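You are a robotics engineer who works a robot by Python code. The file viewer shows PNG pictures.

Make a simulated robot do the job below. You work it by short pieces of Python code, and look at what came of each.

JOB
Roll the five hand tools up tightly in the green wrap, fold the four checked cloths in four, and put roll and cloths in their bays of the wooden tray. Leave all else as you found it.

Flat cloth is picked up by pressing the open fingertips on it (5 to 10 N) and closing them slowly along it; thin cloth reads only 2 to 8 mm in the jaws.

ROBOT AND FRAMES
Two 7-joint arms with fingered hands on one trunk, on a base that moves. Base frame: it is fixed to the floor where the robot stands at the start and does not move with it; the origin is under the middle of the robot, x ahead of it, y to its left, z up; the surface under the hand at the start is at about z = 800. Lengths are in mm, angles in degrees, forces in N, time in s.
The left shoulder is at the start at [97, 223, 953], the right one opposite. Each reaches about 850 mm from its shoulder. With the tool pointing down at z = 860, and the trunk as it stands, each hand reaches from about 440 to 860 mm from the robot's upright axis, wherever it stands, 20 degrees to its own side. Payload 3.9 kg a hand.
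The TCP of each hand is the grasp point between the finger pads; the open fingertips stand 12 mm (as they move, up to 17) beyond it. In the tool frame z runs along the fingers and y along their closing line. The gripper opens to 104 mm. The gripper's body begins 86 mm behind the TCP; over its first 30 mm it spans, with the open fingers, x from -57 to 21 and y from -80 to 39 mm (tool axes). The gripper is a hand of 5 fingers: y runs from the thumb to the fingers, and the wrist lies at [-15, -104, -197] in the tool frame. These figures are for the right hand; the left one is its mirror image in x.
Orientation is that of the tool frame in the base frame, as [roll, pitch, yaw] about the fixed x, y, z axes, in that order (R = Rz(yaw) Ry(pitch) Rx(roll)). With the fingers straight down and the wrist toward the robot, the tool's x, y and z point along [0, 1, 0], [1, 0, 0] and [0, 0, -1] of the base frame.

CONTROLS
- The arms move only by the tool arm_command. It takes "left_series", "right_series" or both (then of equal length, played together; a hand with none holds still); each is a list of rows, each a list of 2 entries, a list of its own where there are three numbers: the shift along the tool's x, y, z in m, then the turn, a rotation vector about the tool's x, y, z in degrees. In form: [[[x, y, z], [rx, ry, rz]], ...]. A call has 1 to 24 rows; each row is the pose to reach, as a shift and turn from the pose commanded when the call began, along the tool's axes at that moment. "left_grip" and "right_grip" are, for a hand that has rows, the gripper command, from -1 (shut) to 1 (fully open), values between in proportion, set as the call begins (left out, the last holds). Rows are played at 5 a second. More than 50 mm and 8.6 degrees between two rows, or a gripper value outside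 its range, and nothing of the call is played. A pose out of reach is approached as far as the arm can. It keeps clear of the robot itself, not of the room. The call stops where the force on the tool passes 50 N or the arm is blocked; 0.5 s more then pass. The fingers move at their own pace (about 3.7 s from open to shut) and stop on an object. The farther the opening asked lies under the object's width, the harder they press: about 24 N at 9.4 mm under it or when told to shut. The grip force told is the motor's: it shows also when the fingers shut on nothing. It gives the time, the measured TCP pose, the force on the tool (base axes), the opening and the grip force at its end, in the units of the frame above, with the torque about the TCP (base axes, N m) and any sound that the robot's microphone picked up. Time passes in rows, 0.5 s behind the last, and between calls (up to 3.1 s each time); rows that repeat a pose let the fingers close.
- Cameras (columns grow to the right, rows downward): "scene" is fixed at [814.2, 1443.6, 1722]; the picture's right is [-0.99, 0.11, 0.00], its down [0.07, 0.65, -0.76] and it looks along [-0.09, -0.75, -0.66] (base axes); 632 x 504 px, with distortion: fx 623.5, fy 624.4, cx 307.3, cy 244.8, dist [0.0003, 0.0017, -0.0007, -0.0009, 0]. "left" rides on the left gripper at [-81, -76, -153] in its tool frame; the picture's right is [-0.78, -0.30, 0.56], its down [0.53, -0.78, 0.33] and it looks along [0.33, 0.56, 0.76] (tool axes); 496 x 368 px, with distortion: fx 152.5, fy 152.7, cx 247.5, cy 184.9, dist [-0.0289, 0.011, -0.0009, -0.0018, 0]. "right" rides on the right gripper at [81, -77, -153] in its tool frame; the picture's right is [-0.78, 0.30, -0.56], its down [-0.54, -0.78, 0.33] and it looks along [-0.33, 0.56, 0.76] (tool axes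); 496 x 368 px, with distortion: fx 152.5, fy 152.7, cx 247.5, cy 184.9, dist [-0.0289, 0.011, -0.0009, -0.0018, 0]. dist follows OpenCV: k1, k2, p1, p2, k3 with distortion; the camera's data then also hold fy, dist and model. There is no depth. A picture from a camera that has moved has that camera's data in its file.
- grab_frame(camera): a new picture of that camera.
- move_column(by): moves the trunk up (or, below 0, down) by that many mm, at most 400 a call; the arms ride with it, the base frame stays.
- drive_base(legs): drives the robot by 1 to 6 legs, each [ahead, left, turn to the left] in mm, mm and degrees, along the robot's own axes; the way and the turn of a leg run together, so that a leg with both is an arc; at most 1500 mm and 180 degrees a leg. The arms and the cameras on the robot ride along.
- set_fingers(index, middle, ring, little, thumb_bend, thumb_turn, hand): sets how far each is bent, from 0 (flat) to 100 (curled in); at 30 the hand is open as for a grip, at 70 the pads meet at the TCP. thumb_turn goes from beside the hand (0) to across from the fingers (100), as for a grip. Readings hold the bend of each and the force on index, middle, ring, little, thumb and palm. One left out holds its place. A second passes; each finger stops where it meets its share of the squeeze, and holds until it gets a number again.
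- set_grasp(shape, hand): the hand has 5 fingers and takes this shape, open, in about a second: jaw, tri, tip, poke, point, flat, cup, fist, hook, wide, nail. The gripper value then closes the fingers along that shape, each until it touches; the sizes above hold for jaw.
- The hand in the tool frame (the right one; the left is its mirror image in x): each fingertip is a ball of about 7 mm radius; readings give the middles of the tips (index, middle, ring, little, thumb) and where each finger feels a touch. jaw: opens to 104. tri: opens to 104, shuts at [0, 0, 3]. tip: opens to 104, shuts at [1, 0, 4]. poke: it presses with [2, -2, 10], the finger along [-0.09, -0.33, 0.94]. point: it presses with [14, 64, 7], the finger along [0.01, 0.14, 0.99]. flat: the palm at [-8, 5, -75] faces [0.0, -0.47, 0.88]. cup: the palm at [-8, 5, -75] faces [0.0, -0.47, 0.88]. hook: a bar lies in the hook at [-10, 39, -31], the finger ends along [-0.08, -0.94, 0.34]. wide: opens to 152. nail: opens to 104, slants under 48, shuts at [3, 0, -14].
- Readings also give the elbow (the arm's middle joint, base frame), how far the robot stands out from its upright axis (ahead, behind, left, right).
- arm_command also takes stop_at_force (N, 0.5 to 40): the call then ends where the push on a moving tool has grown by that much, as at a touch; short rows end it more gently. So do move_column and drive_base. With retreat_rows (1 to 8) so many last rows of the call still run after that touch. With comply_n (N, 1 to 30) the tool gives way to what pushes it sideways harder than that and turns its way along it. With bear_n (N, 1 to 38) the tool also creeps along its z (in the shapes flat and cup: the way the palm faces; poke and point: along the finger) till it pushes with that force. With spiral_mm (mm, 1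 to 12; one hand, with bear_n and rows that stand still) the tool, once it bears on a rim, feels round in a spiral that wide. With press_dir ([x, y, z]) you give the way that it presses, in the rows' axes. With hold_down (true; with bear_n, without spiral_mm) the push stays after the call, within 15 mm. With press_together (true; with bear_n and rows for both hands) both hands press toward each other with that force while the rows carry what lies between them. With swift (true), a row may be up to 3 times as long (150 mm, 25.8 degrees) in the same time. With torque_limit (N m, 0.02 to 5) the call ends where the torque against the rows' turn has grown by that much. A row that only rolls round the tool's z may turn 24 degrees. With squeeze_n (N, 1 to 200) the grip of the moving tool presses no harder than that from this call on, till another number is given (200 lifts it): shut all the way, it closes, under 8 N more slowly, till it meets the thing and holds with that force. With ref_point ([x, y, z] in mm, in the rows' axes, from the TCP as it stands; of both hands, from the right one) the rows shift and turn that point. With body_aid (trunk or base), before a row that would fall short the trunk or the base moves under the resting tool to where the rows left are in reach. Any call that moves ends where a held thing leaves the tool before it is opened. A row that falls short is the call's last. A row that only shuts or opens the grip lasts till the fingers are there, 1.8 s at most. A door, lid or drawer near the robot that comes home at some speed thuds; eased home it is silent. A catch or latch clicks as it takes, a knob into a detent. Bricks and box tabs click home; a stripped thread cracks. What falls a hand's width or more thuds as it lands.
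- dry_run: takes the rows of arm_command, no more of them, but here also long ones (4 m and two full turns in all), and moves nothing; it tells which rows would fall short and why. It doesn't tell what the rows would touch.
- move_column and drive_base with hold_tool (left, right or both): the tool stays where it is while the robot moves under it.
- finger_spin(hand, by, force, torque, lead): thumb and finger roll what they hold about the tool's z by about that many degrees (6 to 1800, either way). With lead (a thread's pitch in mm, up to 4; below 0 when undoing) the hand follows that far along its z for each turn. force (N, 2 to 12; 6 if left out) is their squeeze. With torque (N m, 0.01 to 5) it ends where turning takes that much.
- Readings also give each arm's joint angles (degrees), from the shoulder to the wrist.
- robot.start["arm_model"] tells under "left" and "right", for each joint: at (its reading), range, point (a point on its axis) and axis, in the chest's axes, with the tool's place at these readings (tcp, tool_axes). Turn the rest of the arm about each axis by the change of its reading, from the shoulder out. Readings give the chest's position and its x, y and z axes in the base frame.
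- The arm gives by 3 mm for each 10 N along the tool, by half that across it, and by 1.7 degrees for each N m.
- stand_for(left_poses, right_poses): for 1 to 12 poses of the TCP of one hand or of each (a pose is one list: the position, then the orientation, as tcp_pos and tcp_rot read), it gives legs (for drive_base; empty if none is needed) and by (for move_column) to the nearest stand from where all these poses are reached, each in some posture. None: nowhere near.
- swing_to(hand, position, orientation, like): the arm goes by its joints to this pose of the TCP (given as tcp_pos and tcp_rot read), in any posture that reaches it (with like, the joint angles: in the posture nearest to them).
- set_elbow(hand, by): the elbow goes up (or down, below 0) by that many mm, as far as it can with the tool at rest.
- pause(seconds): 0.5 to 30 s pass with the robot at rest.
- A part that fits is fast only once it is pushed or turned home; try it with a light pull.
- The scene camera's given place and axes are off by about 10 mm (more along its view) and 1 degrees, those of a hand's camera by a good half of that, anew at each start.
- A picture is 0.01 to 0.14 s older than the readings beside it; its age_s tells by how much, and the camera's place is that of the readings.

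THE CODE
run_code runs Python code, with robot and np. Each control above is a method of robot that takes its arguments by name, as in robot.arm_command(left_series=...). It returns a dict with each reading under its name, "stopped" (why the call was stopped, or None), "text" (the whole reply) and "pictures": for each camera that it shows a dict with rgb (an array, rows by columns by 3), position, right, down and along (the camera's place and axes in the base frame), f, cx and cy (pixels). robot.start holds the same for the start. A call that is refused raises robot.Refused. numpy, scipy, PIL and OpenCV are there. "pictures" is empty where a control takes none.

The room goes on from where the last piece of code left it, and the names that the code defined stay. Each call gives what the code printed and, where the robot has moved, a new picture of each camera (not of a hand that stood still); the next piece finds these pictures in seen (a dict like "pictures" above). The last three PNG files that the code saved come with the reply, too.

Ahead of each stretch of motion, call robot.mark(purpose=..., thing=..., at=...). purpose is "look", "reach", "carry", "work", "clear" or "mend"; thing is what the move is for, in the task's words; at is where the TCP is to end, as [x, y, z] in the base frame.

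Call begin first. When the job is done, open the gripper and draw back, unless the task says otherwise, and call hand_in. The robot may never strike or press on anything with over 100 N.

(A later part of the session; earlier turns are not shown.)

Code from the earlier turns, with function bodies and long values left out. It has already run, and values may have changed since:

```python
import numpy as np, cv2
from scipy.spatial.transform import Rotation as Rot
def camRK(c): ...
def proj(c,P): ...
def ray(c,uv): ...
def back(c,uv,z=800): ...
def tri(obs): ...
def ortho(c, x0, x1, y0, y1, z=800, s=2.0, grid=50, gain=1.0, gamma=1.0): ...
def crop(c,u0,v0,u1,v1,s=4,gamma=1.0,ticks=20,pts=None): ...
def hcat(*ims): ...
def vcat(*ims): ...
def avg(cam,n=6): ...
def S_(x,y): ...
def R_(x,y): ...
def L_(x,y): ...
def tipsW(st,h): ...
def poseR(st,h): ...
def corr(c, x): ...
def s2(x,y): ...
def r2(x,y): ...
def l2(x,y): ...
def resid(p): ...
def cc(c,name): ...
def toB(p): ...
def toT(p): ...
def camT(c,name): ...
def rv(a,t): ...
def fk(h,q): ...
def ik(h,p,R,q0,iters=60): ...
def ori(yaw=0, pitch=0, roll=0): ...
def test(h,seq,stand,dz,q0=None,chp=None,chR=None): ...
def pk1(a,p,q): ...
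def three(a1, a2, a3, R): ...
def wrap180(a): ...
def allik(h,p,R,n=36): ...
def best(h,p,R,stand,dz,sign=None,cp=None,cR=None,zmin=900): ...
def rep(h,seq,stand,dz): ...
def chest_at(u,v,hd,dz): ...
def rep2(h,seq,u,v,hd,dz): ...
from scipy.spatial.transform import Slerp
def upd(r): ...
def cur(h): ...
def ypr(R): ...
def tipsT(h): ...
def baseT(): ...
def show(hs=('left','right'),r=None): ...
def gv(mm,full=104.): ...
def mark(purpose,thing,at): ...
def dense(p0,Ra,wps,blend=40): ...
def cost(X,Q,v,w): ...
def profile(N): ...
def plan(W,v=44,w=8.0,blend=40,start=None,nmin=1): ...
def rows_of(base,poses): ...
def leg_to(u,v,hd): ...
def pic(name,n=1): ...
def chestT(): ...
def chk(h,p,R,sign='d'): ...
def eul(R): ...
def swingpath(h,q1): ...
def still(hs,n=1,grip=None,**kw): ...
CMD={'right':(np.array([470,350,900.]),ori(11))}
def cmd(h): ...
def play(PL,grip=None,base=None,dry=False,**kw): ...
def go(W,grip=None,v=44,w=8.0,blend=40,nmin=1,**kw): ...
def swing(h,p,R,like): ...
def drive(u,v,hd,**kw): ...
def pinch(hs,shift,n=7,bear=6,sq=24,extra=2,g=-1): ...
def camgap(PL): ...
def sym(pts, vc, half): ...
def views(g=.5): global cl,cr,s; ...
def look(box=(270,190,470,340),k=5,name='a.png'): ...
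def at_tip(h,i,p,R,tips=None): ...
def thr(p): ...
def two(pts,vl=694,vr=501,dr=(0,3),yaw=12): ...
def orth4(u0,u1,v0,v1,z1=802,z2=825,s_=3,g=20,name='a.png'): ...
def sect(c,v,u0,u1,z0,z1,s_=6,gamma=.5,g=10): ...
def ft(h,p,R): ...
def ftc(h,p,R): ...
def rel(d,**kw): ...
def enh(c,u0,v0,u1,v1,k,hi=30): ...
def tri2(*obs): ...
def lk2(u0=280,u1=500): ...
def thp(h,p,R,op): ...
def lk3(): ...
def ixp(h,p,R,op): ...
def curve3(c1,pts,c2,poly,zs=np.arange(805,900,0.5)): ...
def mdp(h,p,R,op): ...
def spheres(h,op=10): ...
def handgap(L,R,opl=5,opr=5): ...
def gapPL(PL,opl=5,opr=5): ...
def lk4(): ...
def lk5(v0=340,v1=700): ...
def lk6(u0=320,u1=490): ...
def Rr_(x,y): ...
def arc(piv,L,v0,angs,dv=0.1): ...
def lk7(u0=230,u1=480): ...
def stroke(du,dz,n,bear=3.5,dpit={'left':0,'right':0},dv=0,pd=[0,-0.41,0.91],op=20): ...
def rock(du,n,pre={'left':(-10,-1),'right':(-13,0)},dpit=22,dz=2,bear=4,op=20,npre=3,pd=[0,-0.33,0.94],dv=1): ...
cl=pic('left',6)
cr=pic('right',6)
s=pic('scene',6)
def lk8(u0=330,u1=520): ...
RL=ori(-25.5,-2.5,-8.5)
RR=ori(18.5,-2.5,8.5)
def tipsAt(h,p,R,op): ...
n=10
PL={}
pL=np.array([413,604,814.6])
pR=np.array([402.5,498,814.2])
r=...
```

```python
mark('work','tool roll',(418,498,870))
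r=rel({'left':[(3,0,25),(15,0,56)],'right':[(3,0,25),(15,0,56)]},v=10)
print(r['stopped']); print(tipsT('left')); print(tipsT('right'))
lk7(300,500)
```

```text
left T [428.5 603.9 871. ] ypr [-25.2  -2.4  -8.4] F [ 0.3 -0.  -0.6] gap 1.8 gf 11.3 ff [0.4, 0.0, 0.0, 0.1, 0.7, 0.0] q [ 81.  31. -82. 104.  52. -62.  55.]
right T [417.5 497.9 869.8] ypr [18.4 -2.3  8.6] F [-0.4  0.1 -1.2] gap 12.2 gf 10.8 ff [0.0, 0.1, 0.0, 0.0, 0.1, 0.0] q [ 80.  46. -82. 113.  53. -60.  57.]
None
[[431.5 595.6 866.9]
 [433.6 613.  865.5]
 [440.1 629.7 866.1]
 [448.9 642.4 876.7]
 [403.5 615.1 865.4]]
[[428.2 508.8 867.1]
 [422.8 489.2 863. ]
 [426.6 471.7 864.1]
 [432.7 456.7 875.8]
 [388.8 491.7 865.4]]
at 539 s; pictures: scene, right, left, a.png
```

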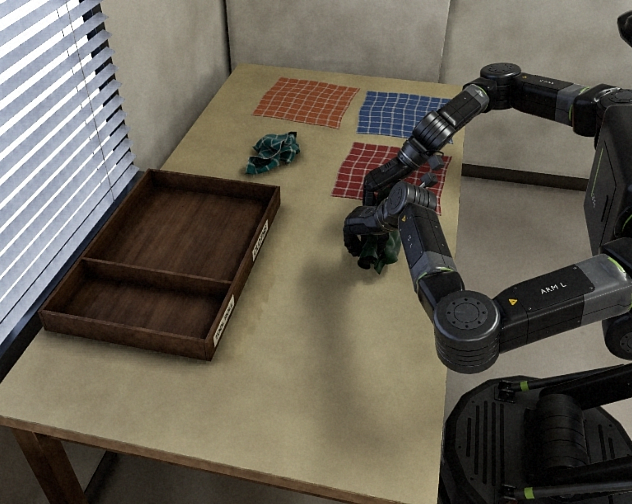

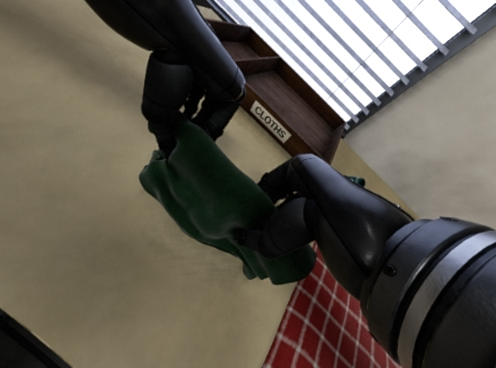

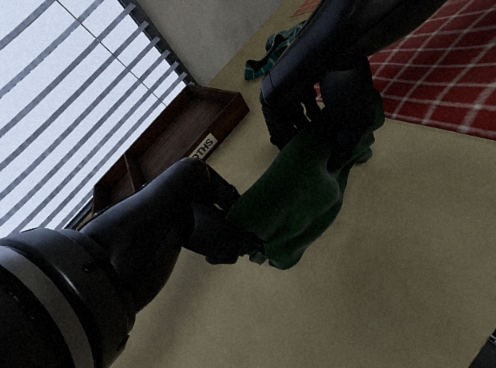

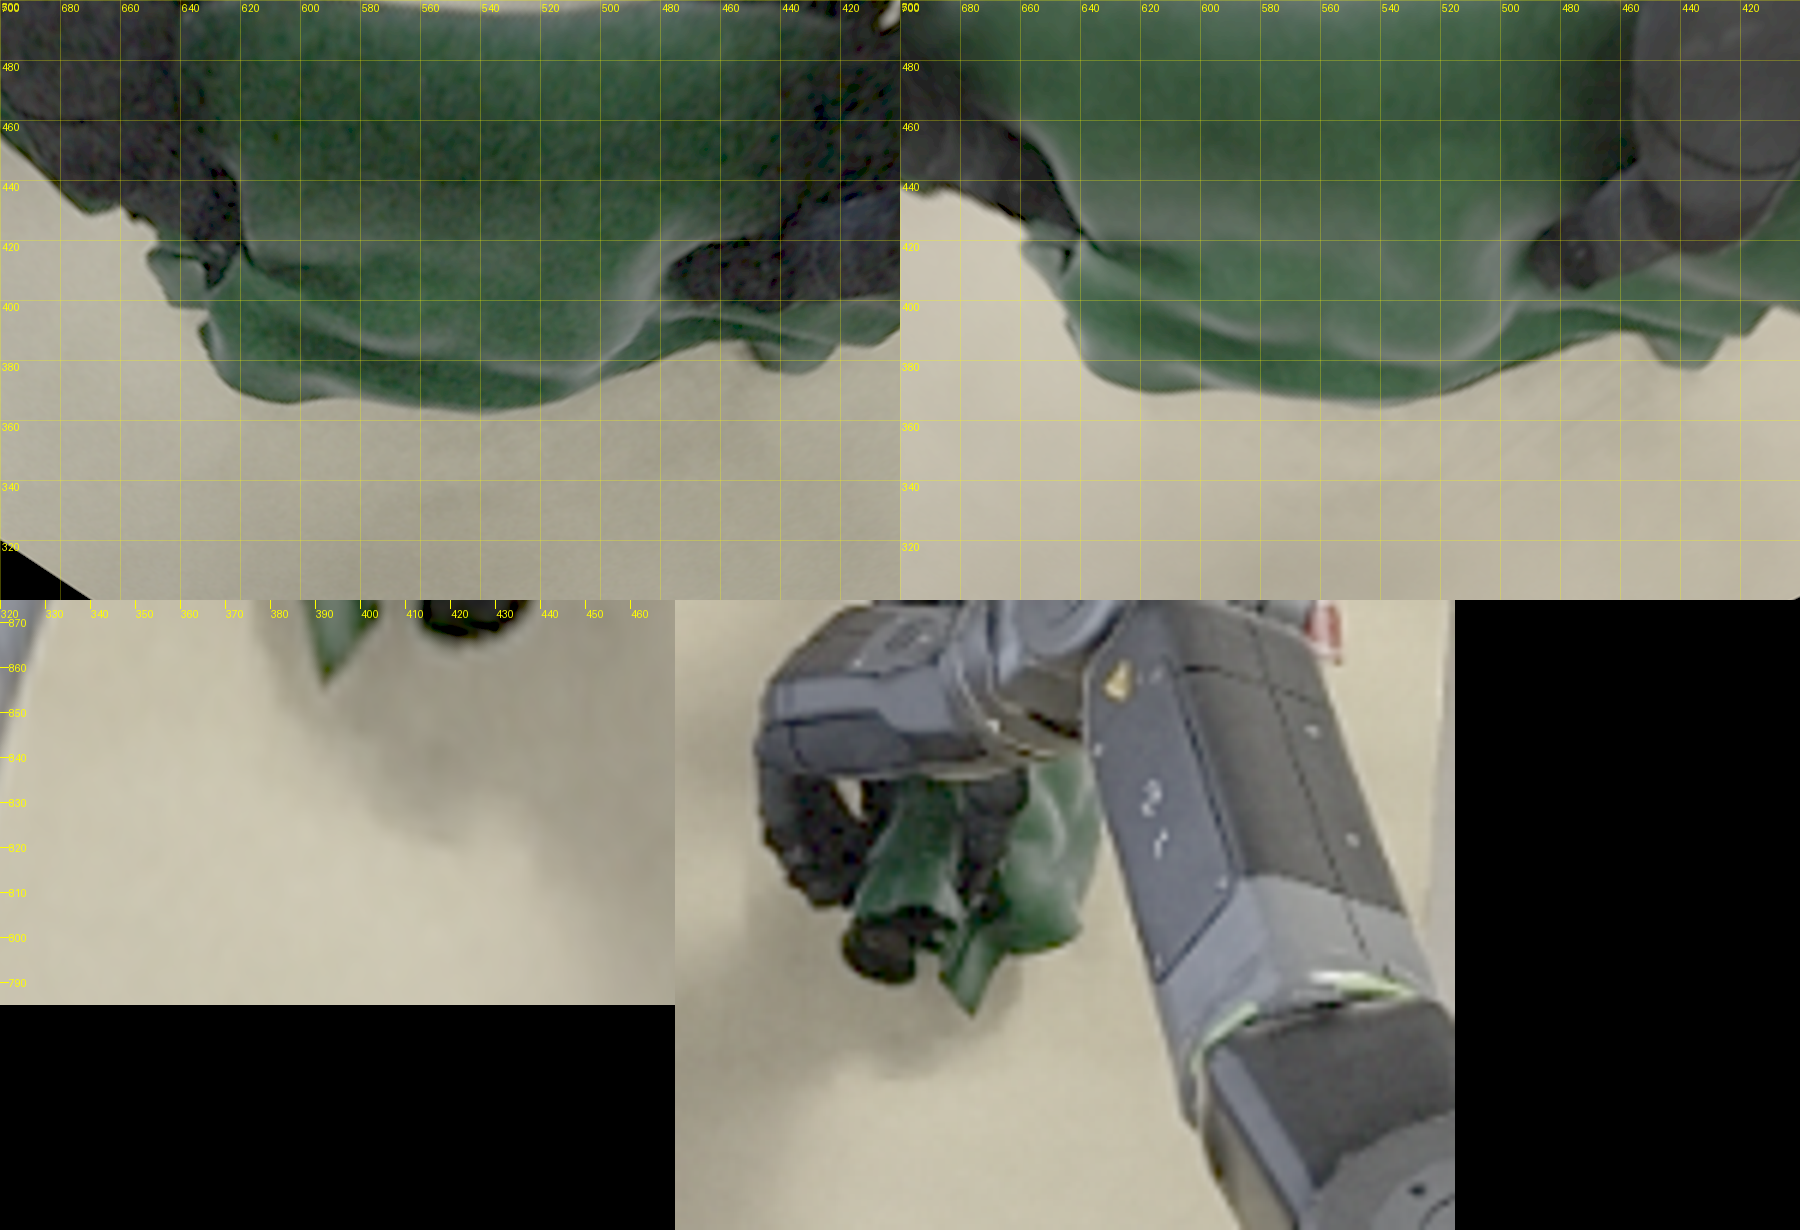

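```python
views()
vcat(hcat(crop(cl,200,100,400,290,s=4.6,gamma=.42,ticks=0),crop(cr,125,105,325,295,s=4.6,gamma=.42,ticks=0)),hcat(sect(s,655,340,470,795,915,s_=6,gamma=.42),sect(s,610,340,470,795,915,s_=6,gamma=.42))).save('a.png')
hcat(ortho(cl,330,460,400,700,z=835,s=3,gamma=.42,grid=20),ortho(cr,330,460,400,700,z=835,s=3,gamma=.42,grid=20)).save('b.png')
print(cl['position'] if 'position' in cl else cl.keys(), cr['position'] if 'position' in cr else '')
```

```text
[ 331.3  585.2 1027.8] [ 322.3  526.8 1028.9]
at 541 s; pictures: a.png, b.png
```

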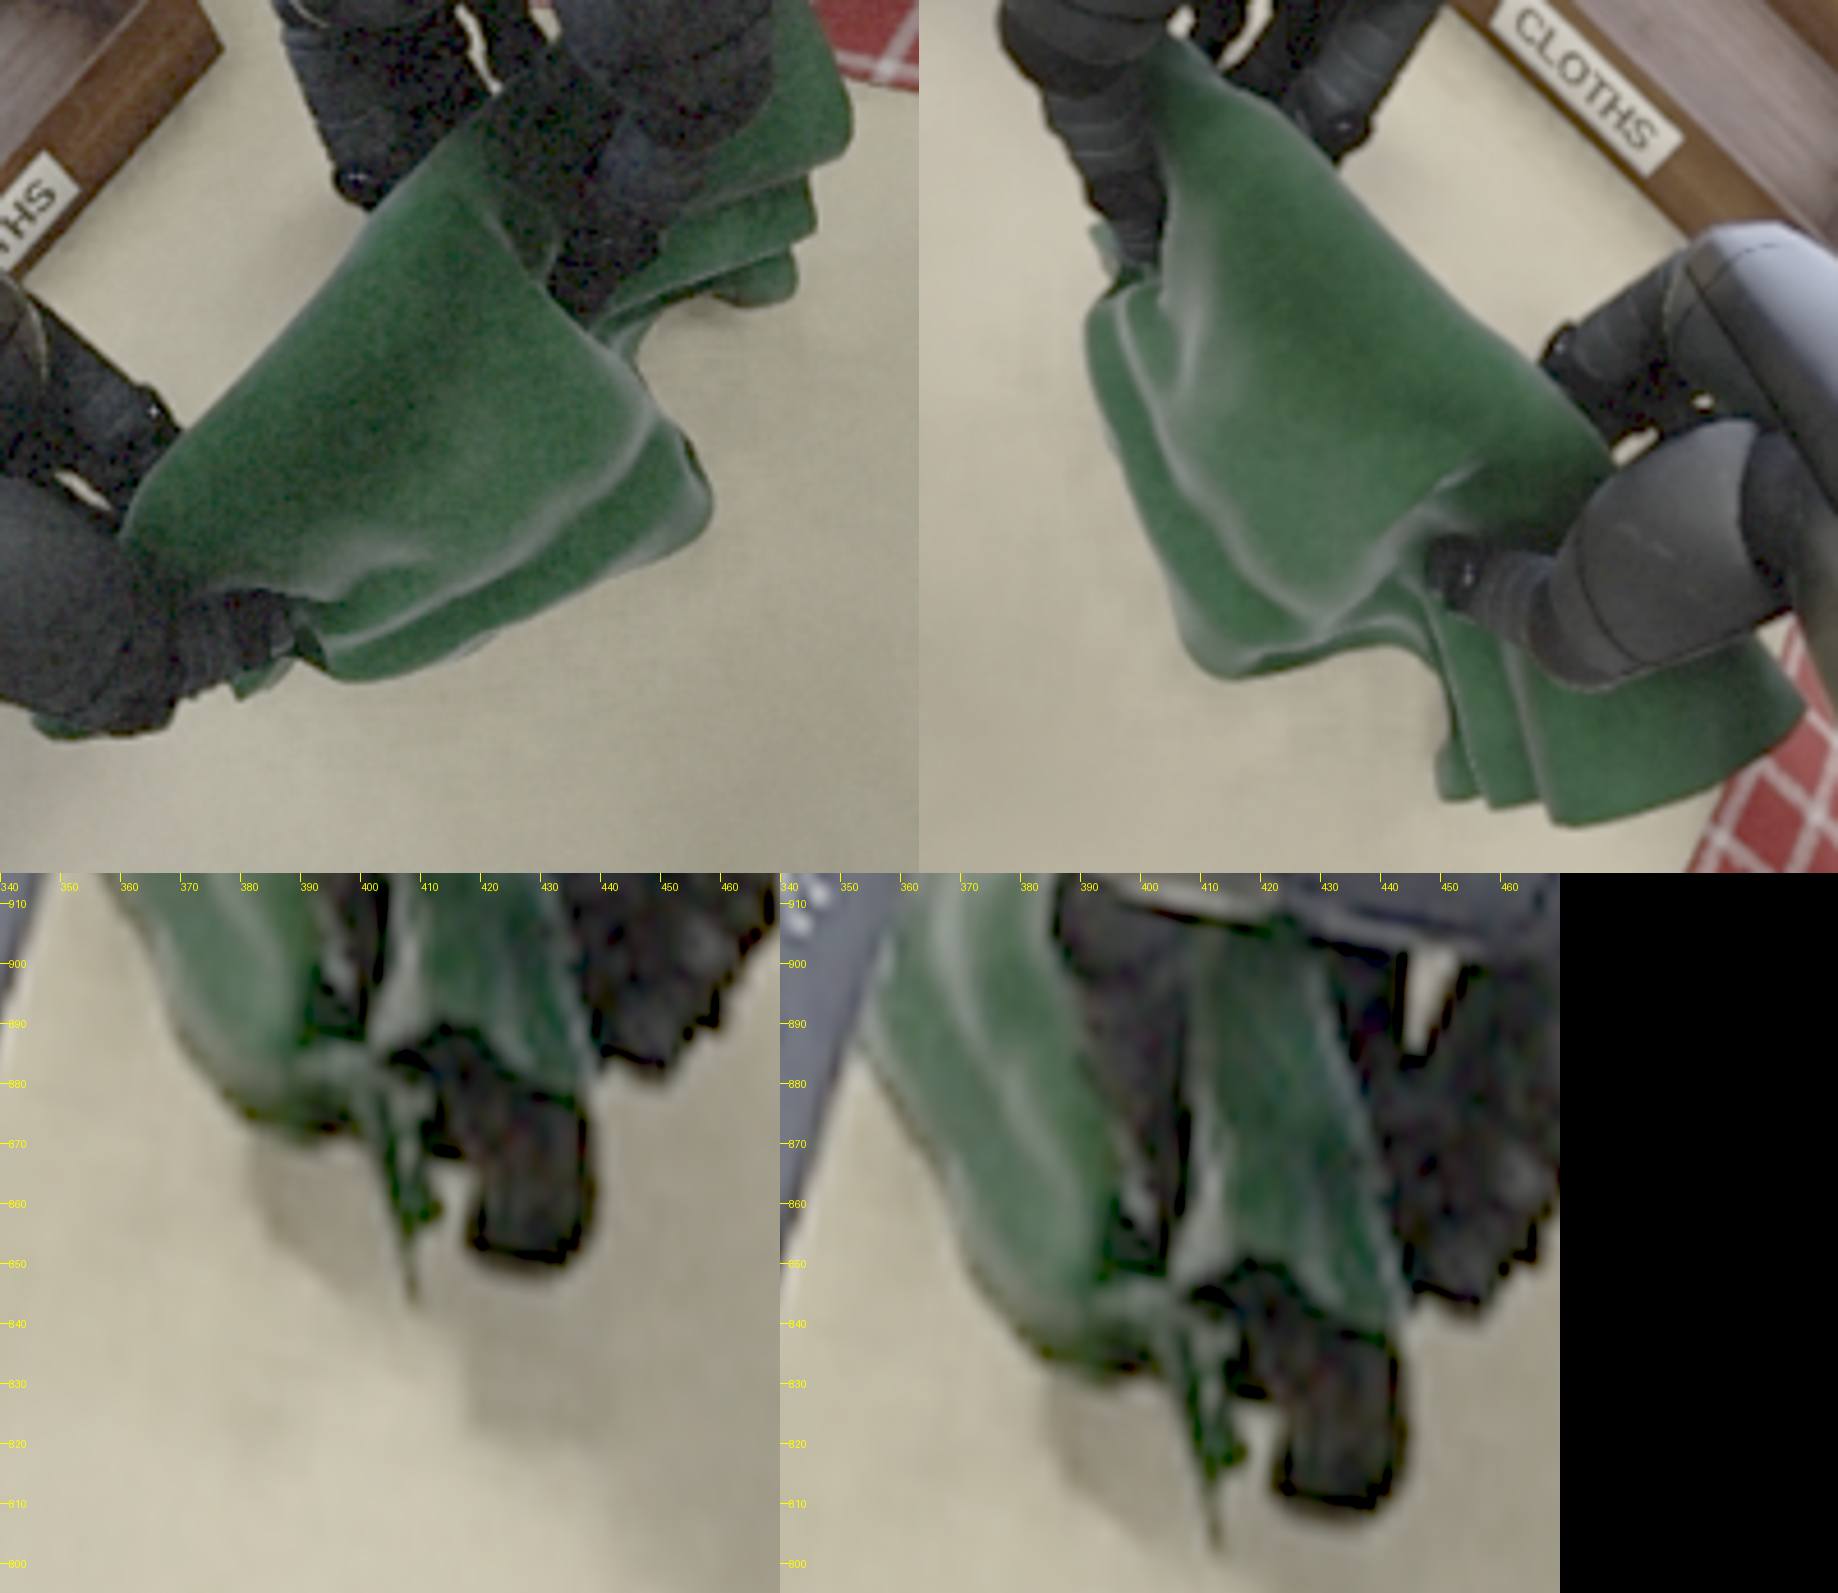

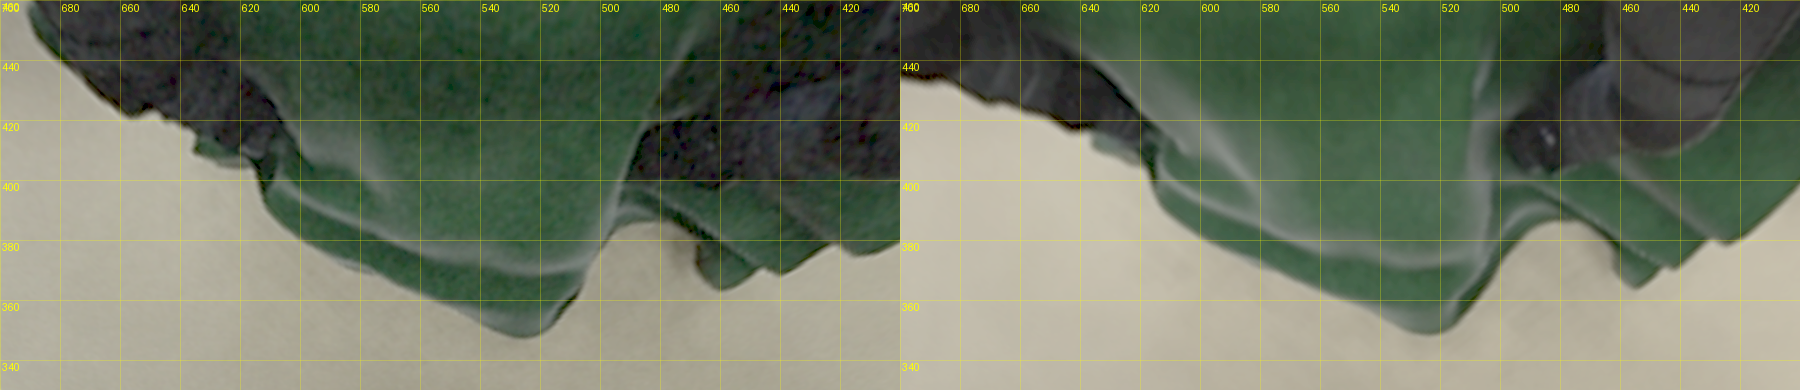

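```python
def Ry(a): return Rot.from_euler('y',a,degrees=True).as_matrix()
G0={h:cmd(h) for h in ('left','right')}
def wp(h,du,dz,th): return (G0[h][0]+np.array([du,0,dz]),Ry(th)@G0[h][1])
print(ypr(Ry(-35)@G0['right'][1]), ypr(Ry(-35)@G0['left'][1]))
PL=plan({h:[wp(h,20,2,-36)] for h in G0},v=20,w=6,start=G0)
print(len(PL['left']),gapPL(PL,10,15))
PL2=plan({h:[wp(h,-2,-28,-36),wp(h,-32,-46,-23),wp(h,-54,-54.5,-4)] for h in G0},v=14,w=5,blend=15,start={h:PL[h][-1] for h in G0})
print(len(PL2['left']))
r=play({h:PL[h]+PL2[h] for h in G0},dry=True)
if 'every row is in reach' in r['text']:
    r=play(PL)
    print(tipsT('left')); print(tipsT('right'))
    views()
    vcat(hcat(crop(cl,200,100,400,290,s=4.6,gamma=.42,ticks=0),crop(cr,125,105,325,295,s=4.6,gamma=.42,ticks=0)),hcat(sect(s,655,340,490,795,915,s_=6,gamma=.42),crop(s,330,205,430,295,s=8,gamma=.45,ticks=0))).save('a.png')
```

```text
[ 22.9 -35.4  -4.4] [-31.1 -33.6   8.7]
8 (np.float64(19.3), 34, 34)
11
dry 19 every row is in reach
left fingertips at the last pose, as now bent (base frame): [[544.0, 449.0, 812.0], [553.0, 464.0, 810.0], [562.0, 478.0, 813.0], [574.0, 490.0, 823.0], [523.0, 472.0, 810.0]]
right fingertips at the last pose, as now bent (base frame): [[509.0, 368.0, 813.0], [499.0, 351.0, 810.0], [501.0, 333.0, 811.0], [502.0, 317.0, 822.0], [479.0, 365.0, 811.0]]
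left T [447.9 604.  872.9] ypr [-31.4 -34.2   9.3] F [-1.  -0.6  0.3] gap 1.8 gf 11.0 ff [0.3, 0.0, 0.1, 0.0, 1.0, 0.0] q [ 67.  34. -84. 115.  -4. -59.  70.]
right T [437.3 498.1 871.7] ypr [ 23.  -36.2  -5. ] F [-0.3  0.1 -2.5] gap 6.6 gf 11.3 ff [1.2, 0.1, 0.1, 0.1, 0.2, 0.1] q [ 62.  50. -81. 123.  -8. -54.  76.]
[[453.9 596.7 871.9]
 [457.6 613.  872.5]
 [460.3 629.7 875.8]
 [461.3 642.4 889.6]
 [431.5 609.9 855.7]]
[[444.6 507.2 873. ]
 [442.  488.4 868.6]
 [448.  471.9 872.6]
 [446.  457.  885.6]
 [421.2 496.9 856.6]]
at 544 s; pictures: scene, right, left, a.png
```

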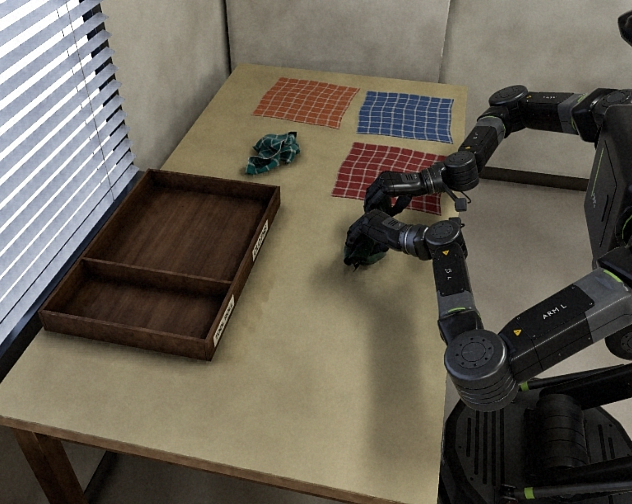

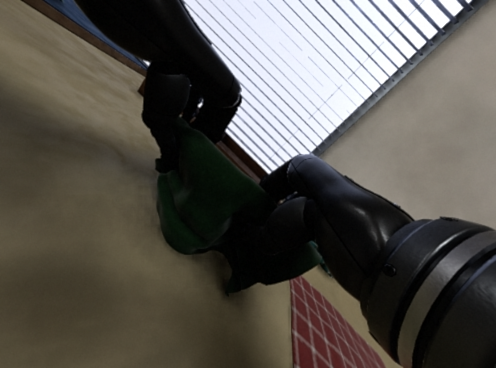

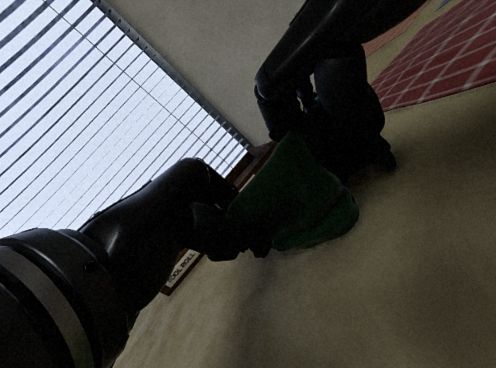

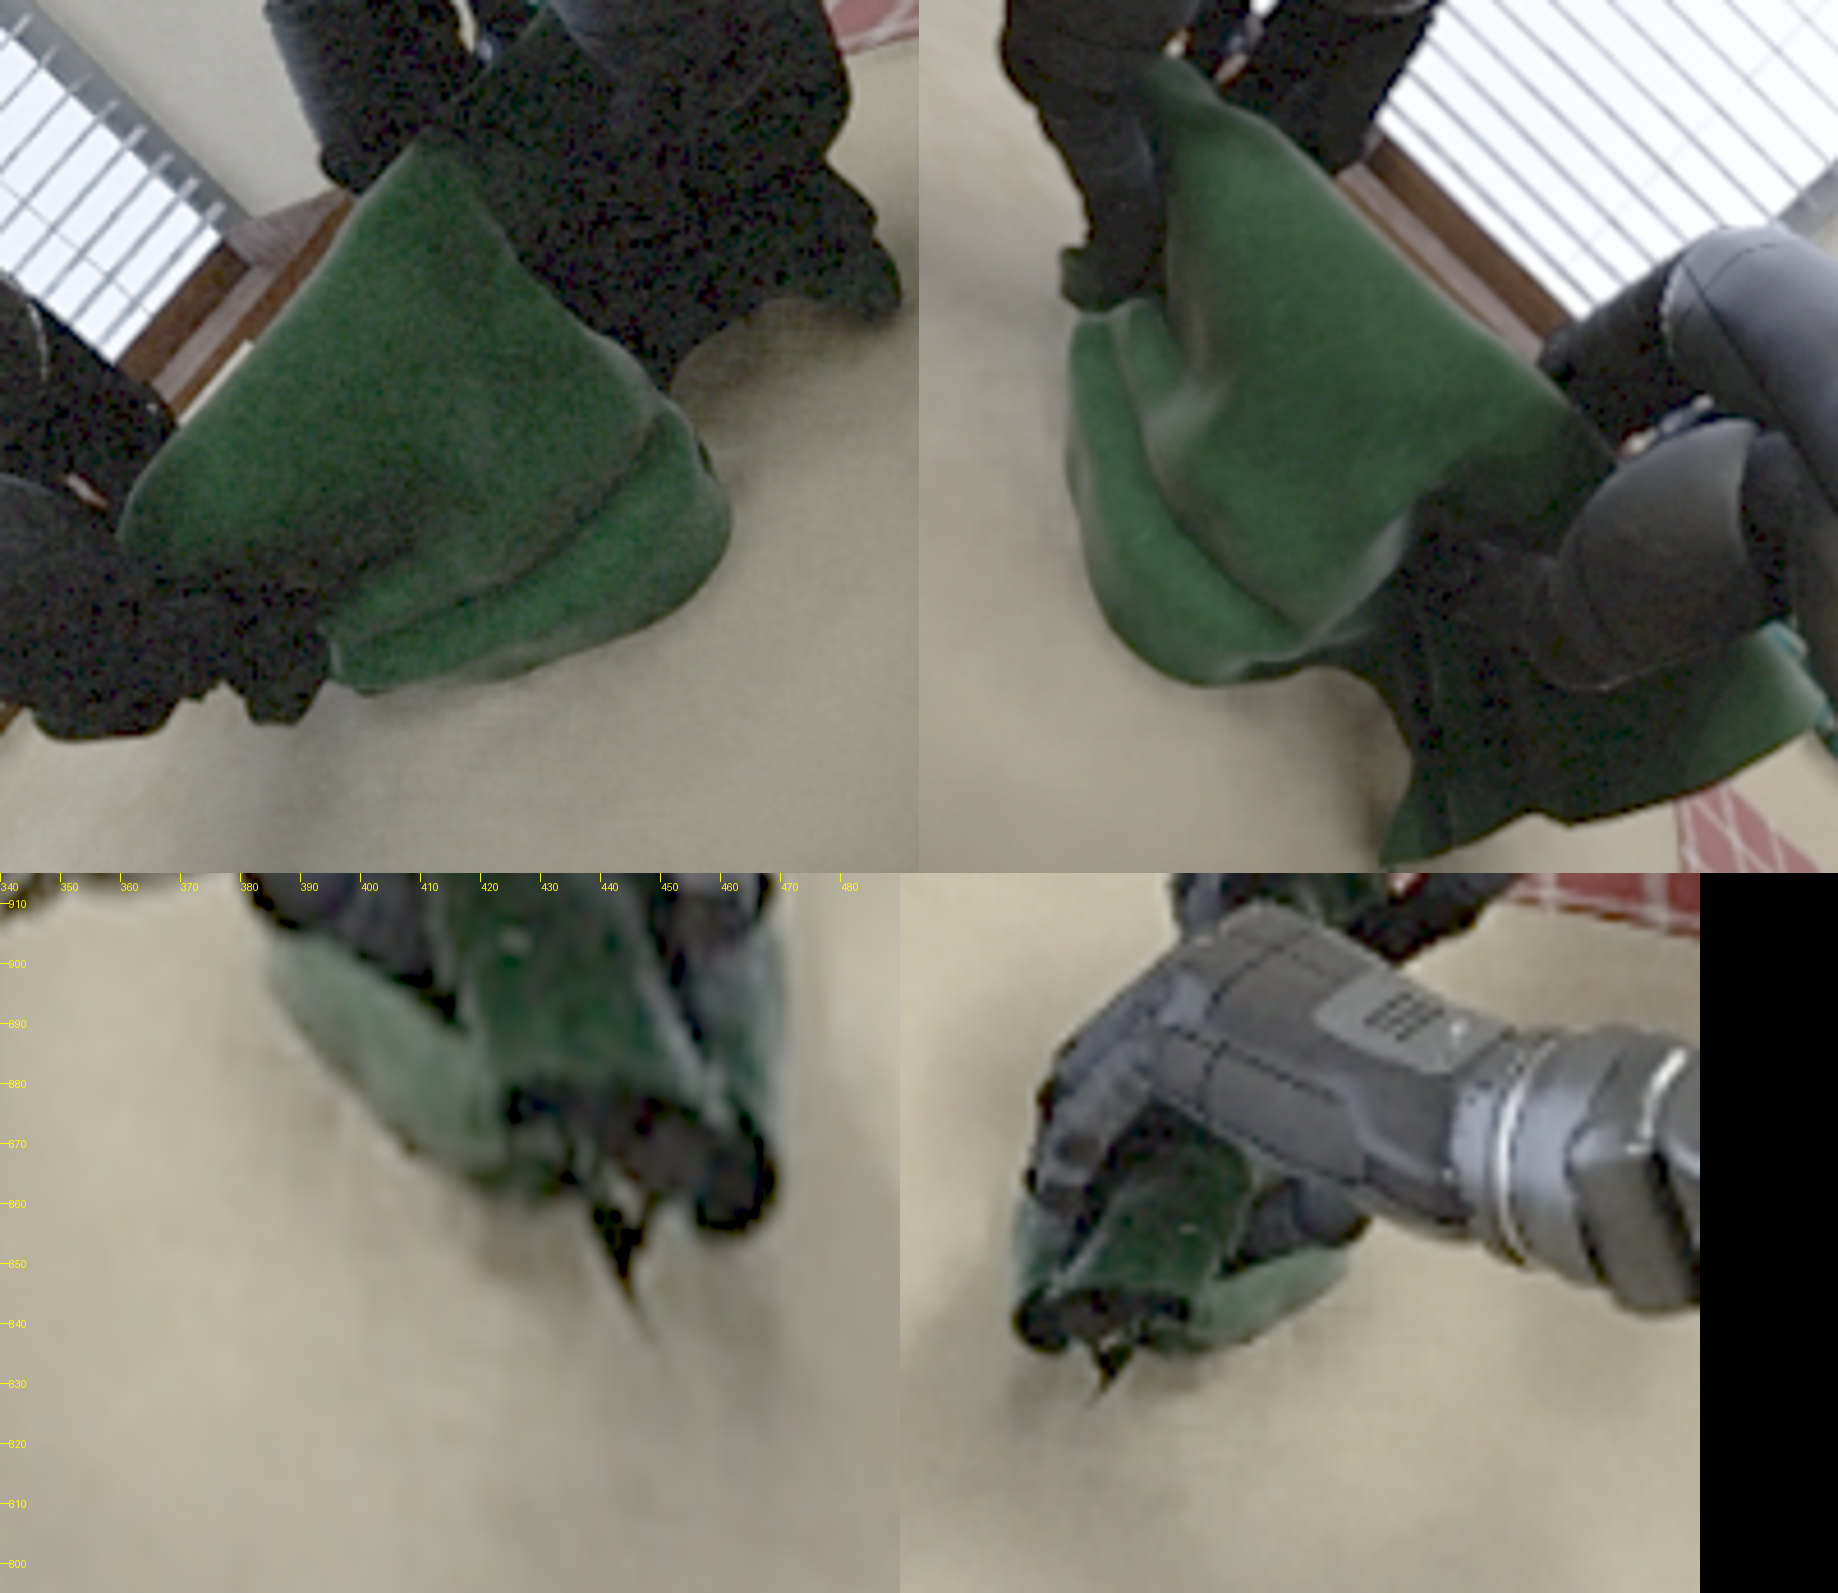

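```python
mark('work','tool roll',(356,498,816))
PL2=plan({h:[wp(h,0,-11,-36),wp(h,-22,-28,-35),wp(h,-44,-44,-24),wp(h,-62,-54,-7)] for h in G0},v=12,w=5,blend=15,start={h:cmd(h) for h in G0})
print(len(PL2['left']),gapPL(PL2,10,15))
r=play(PL2)
print(r['stopped']); print(tipsT('left')); print(tipsT('right'))
lk7(250,450)
```

```text
12 (np.float64(19.3), 34, 34)
left T [366.4 603.7 824. ] ypr [-25.7  -9.5  -5.5] F [ 1.   2.3 11.3] gap 1.4 gf 11.1 ff [6.8, 0.1, 0.0, 0.0, 0.9, 0.0] q [ 70.  34. -84. 119.  28. -64.  67.]
right T [357.6 497.3 824.9] ypr [ 18.6 -10.    6.1] F [ 3.5 -3.8 12.4] gap 5.9 gf 10.8 ff [2.5, 0.2, 0.0, 0.0, 0.1, 0.0] q [ 67.  51. -83. 127.  27. -61.  70.]
None
[[371.2 596.4 820.3]
 [374.  612.7 818.3]
 [378.6 629.4 820.5]
 [386.  642.2 832.1]
 [345.7 608.5 816.4]]
[[368.7 508.3 821.9]
 [366.1 488.  818.8]
 [367.5 471.1 820.5]
 [371.9 456.1 832.9]
 [331.4 494.4 817.1]]
at 548 s; pictures: scene, right, left, a.png
```

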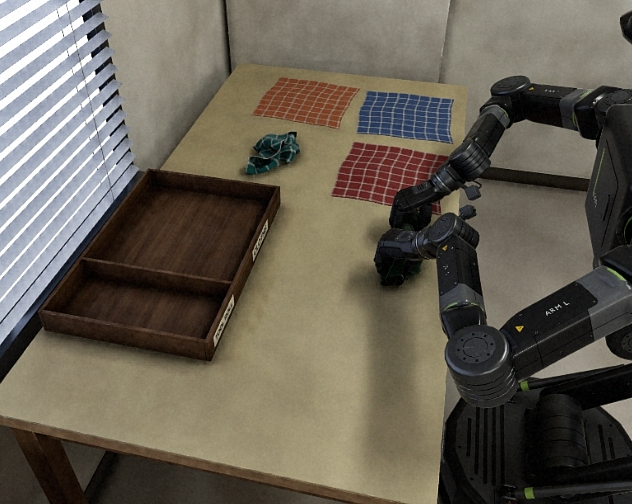

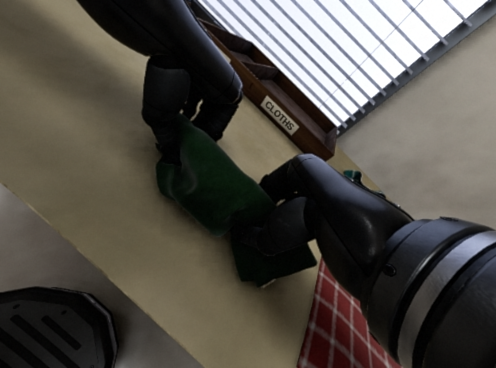

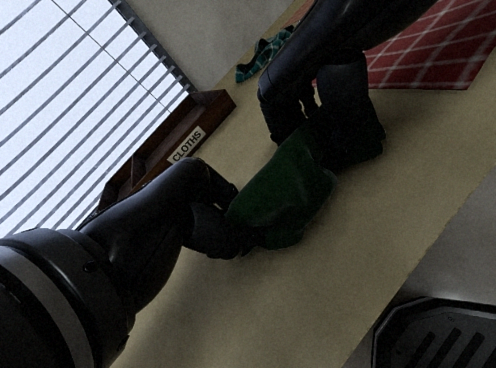

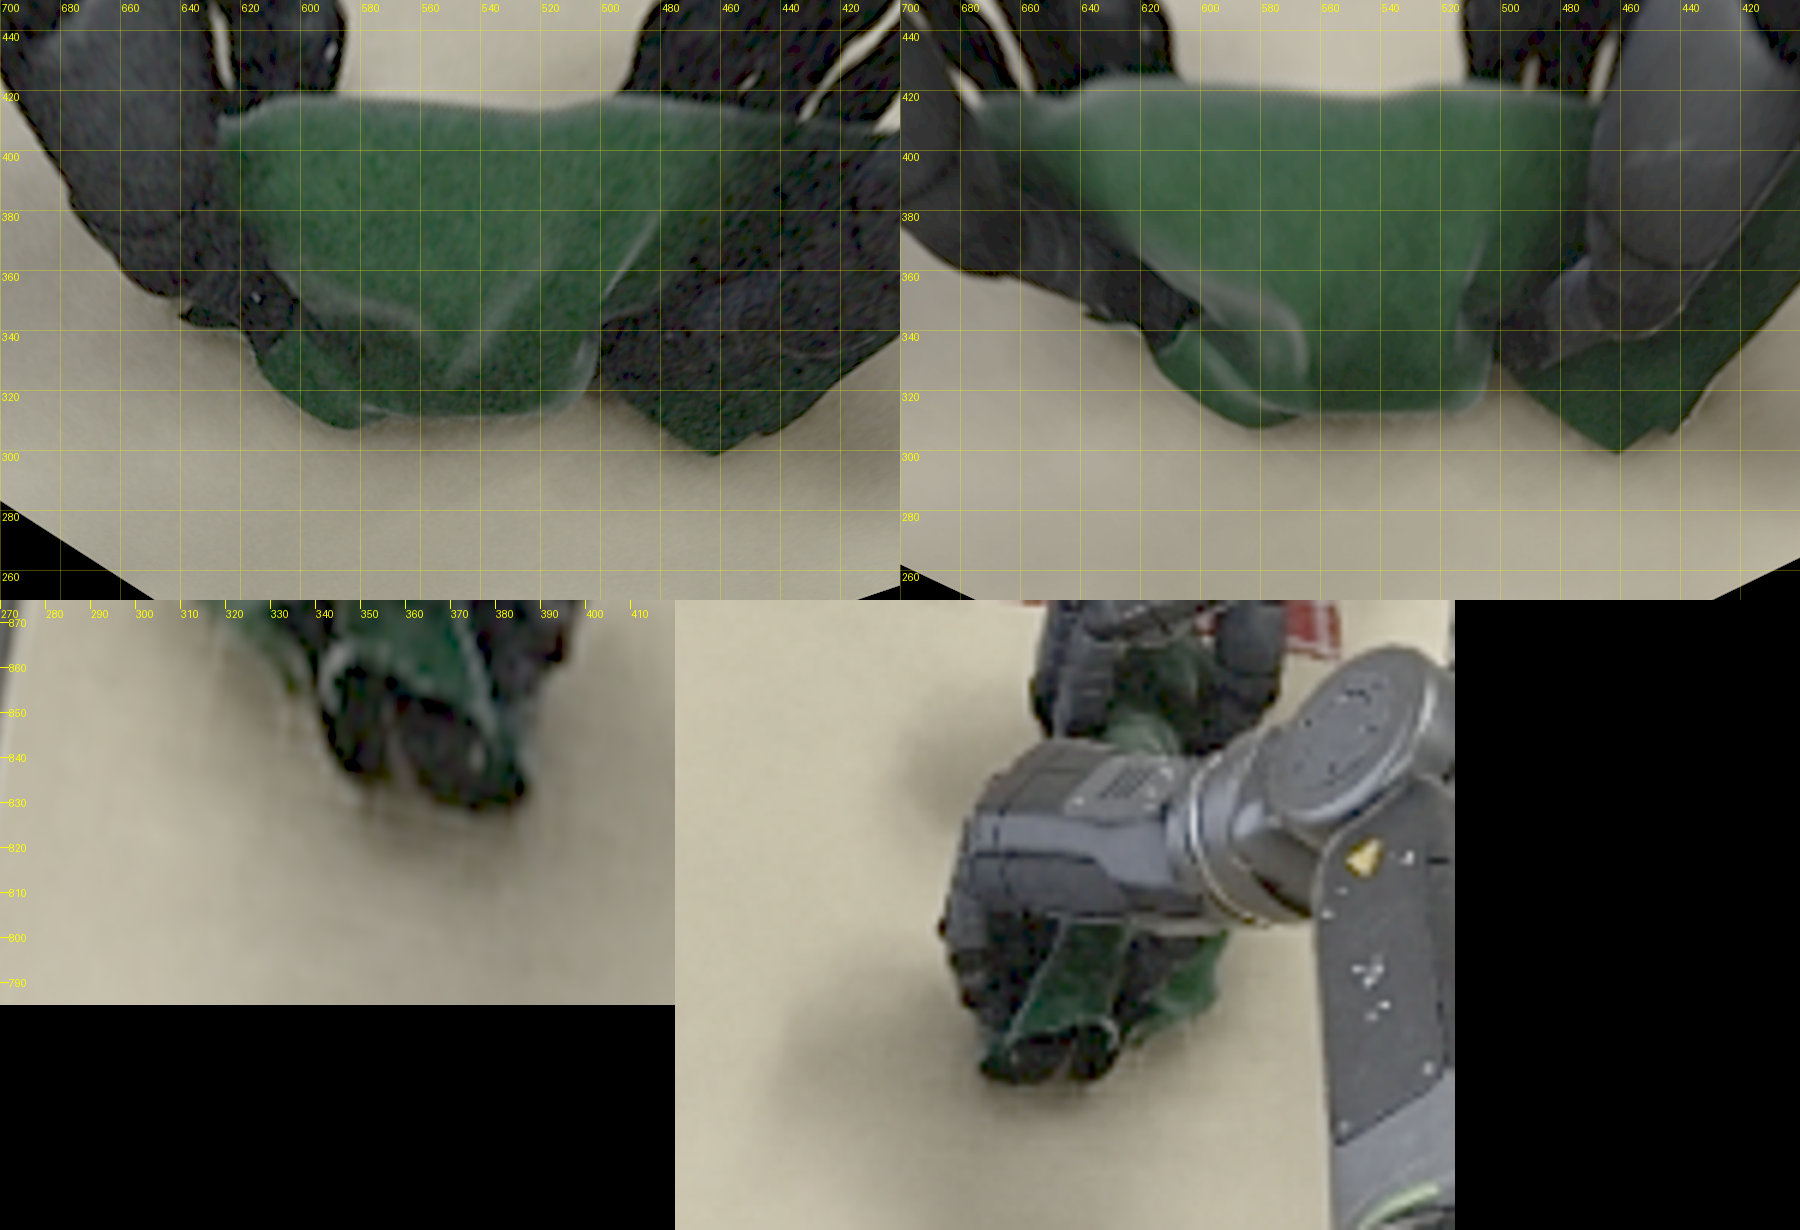

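```python
mark('clear','tool roll',(335,490,900))
PL={}
for h in ('left','right'):
    p,R=cur(h); y=R[:,1].copy(); y[2]=0; y/=np.linalg.norm(y)
    rows=[(p+np.array([0,0,1.0])-y*min(i+1,9)*2.6,R) for i in range(11)]
    sg=1 if h=='left' else -1
    q=rows[-1][0]
    rows+=[(q+np.array([0,0,dz])+np.array([0,sg*dv,0]),R) for dz,dv in ((5,0),(15,0),(30,2),(48,5),(62,8),(68,10))]
    PL[h]=rows
print(gapPL(PL,70,70))
r=play(PL,grip={'left':gv(80),'right':gv(80)})
print(r['stopped']); print(tipsT('left')); print(tipsT('right'))
lk7(250,450)
```

```text
(np.float64(22.3), 34, 34)
left T [345.4 623.7 892.9] ypr [-25.7  -9.4  -5.4] F [ 0.1  0.1 -0.1] gap 80.5 gf 0.2 ff [0.0, 0.0, 0.1, 0.0, 0.0, 0.1] q [ 76.  39. -79. 128.  38. -72.  67.]
right T [335.3 480.1 893.6] ypr [18.7 -9.9  6.2] F [-0.2 -0.3 -0.5] gap 80.5 gf 0.1 ff [0.1, 0.0, 0.0, 0.0, 0.1, 0.0] q [ 75.  57. -79. 136.  39. -66.  68.]
None
[[384.2 597.6 897.4]
 [392.2 613.5 896.5]
 [400.  627.8 896.9]
 [405.  642.8 911.9]
 [303.1 644.6 881.8]]
[[377.7 501.4 898.5]
 [383.8 485.3 897.3]
 [389.6 469.1 898.5]
 [393.3 453.3 912.3]
 [290.7 465.1 882.5]]
at 552 s; pictures: scene, right, left, a.png
```

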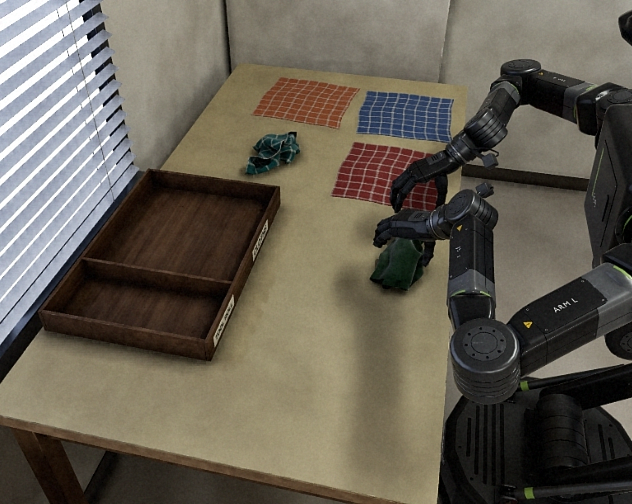

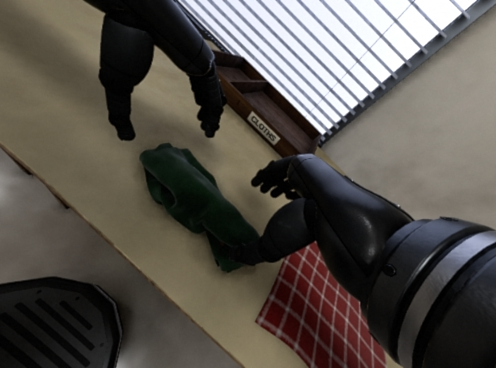

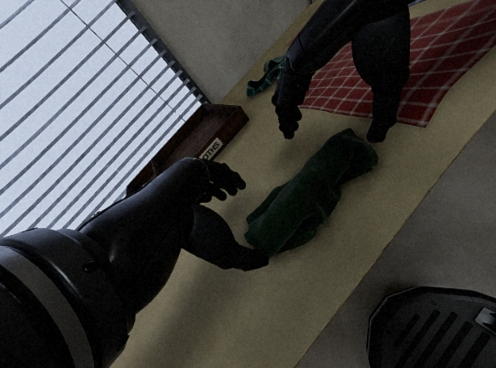

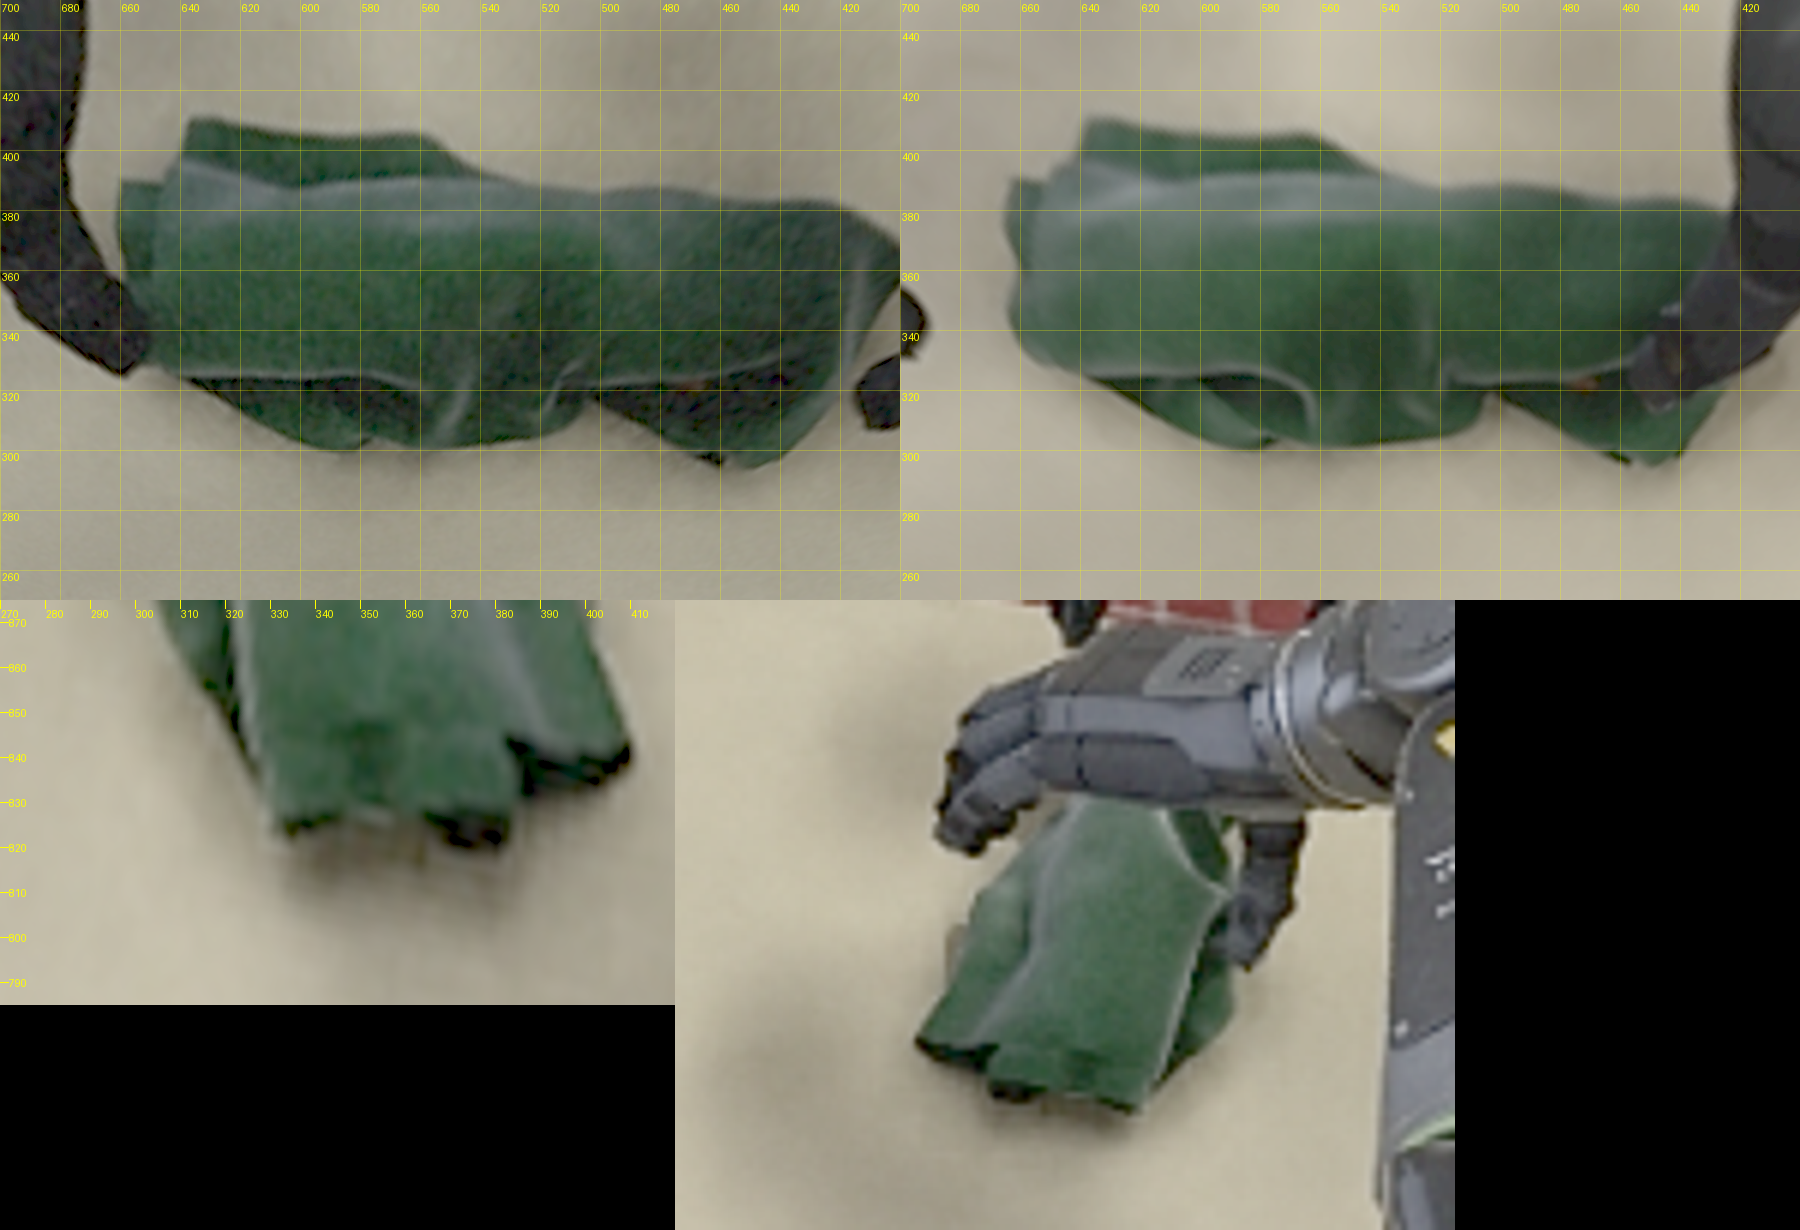

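```python
cl=pic('left',6); cr=pic('right',6); s=pic('scene',4)
vcat(hcat(crop(cl,235,120,395,270,s=5.8,gamma=.4,ticks=0),crop(cr,125,130,285,280,s=5.8,gamma=.4,ticks=0))).save('a.png')
vcat(ortho(cl,280,425,390,690,z=815,s=6,gamma=.38,grid=20),ortho(cr,280,425,390,690,z=815,s=6,gamma=.38,grid=20)).save('b.png')
```

```text
at 552 s; pictures: a.png, b.png
```

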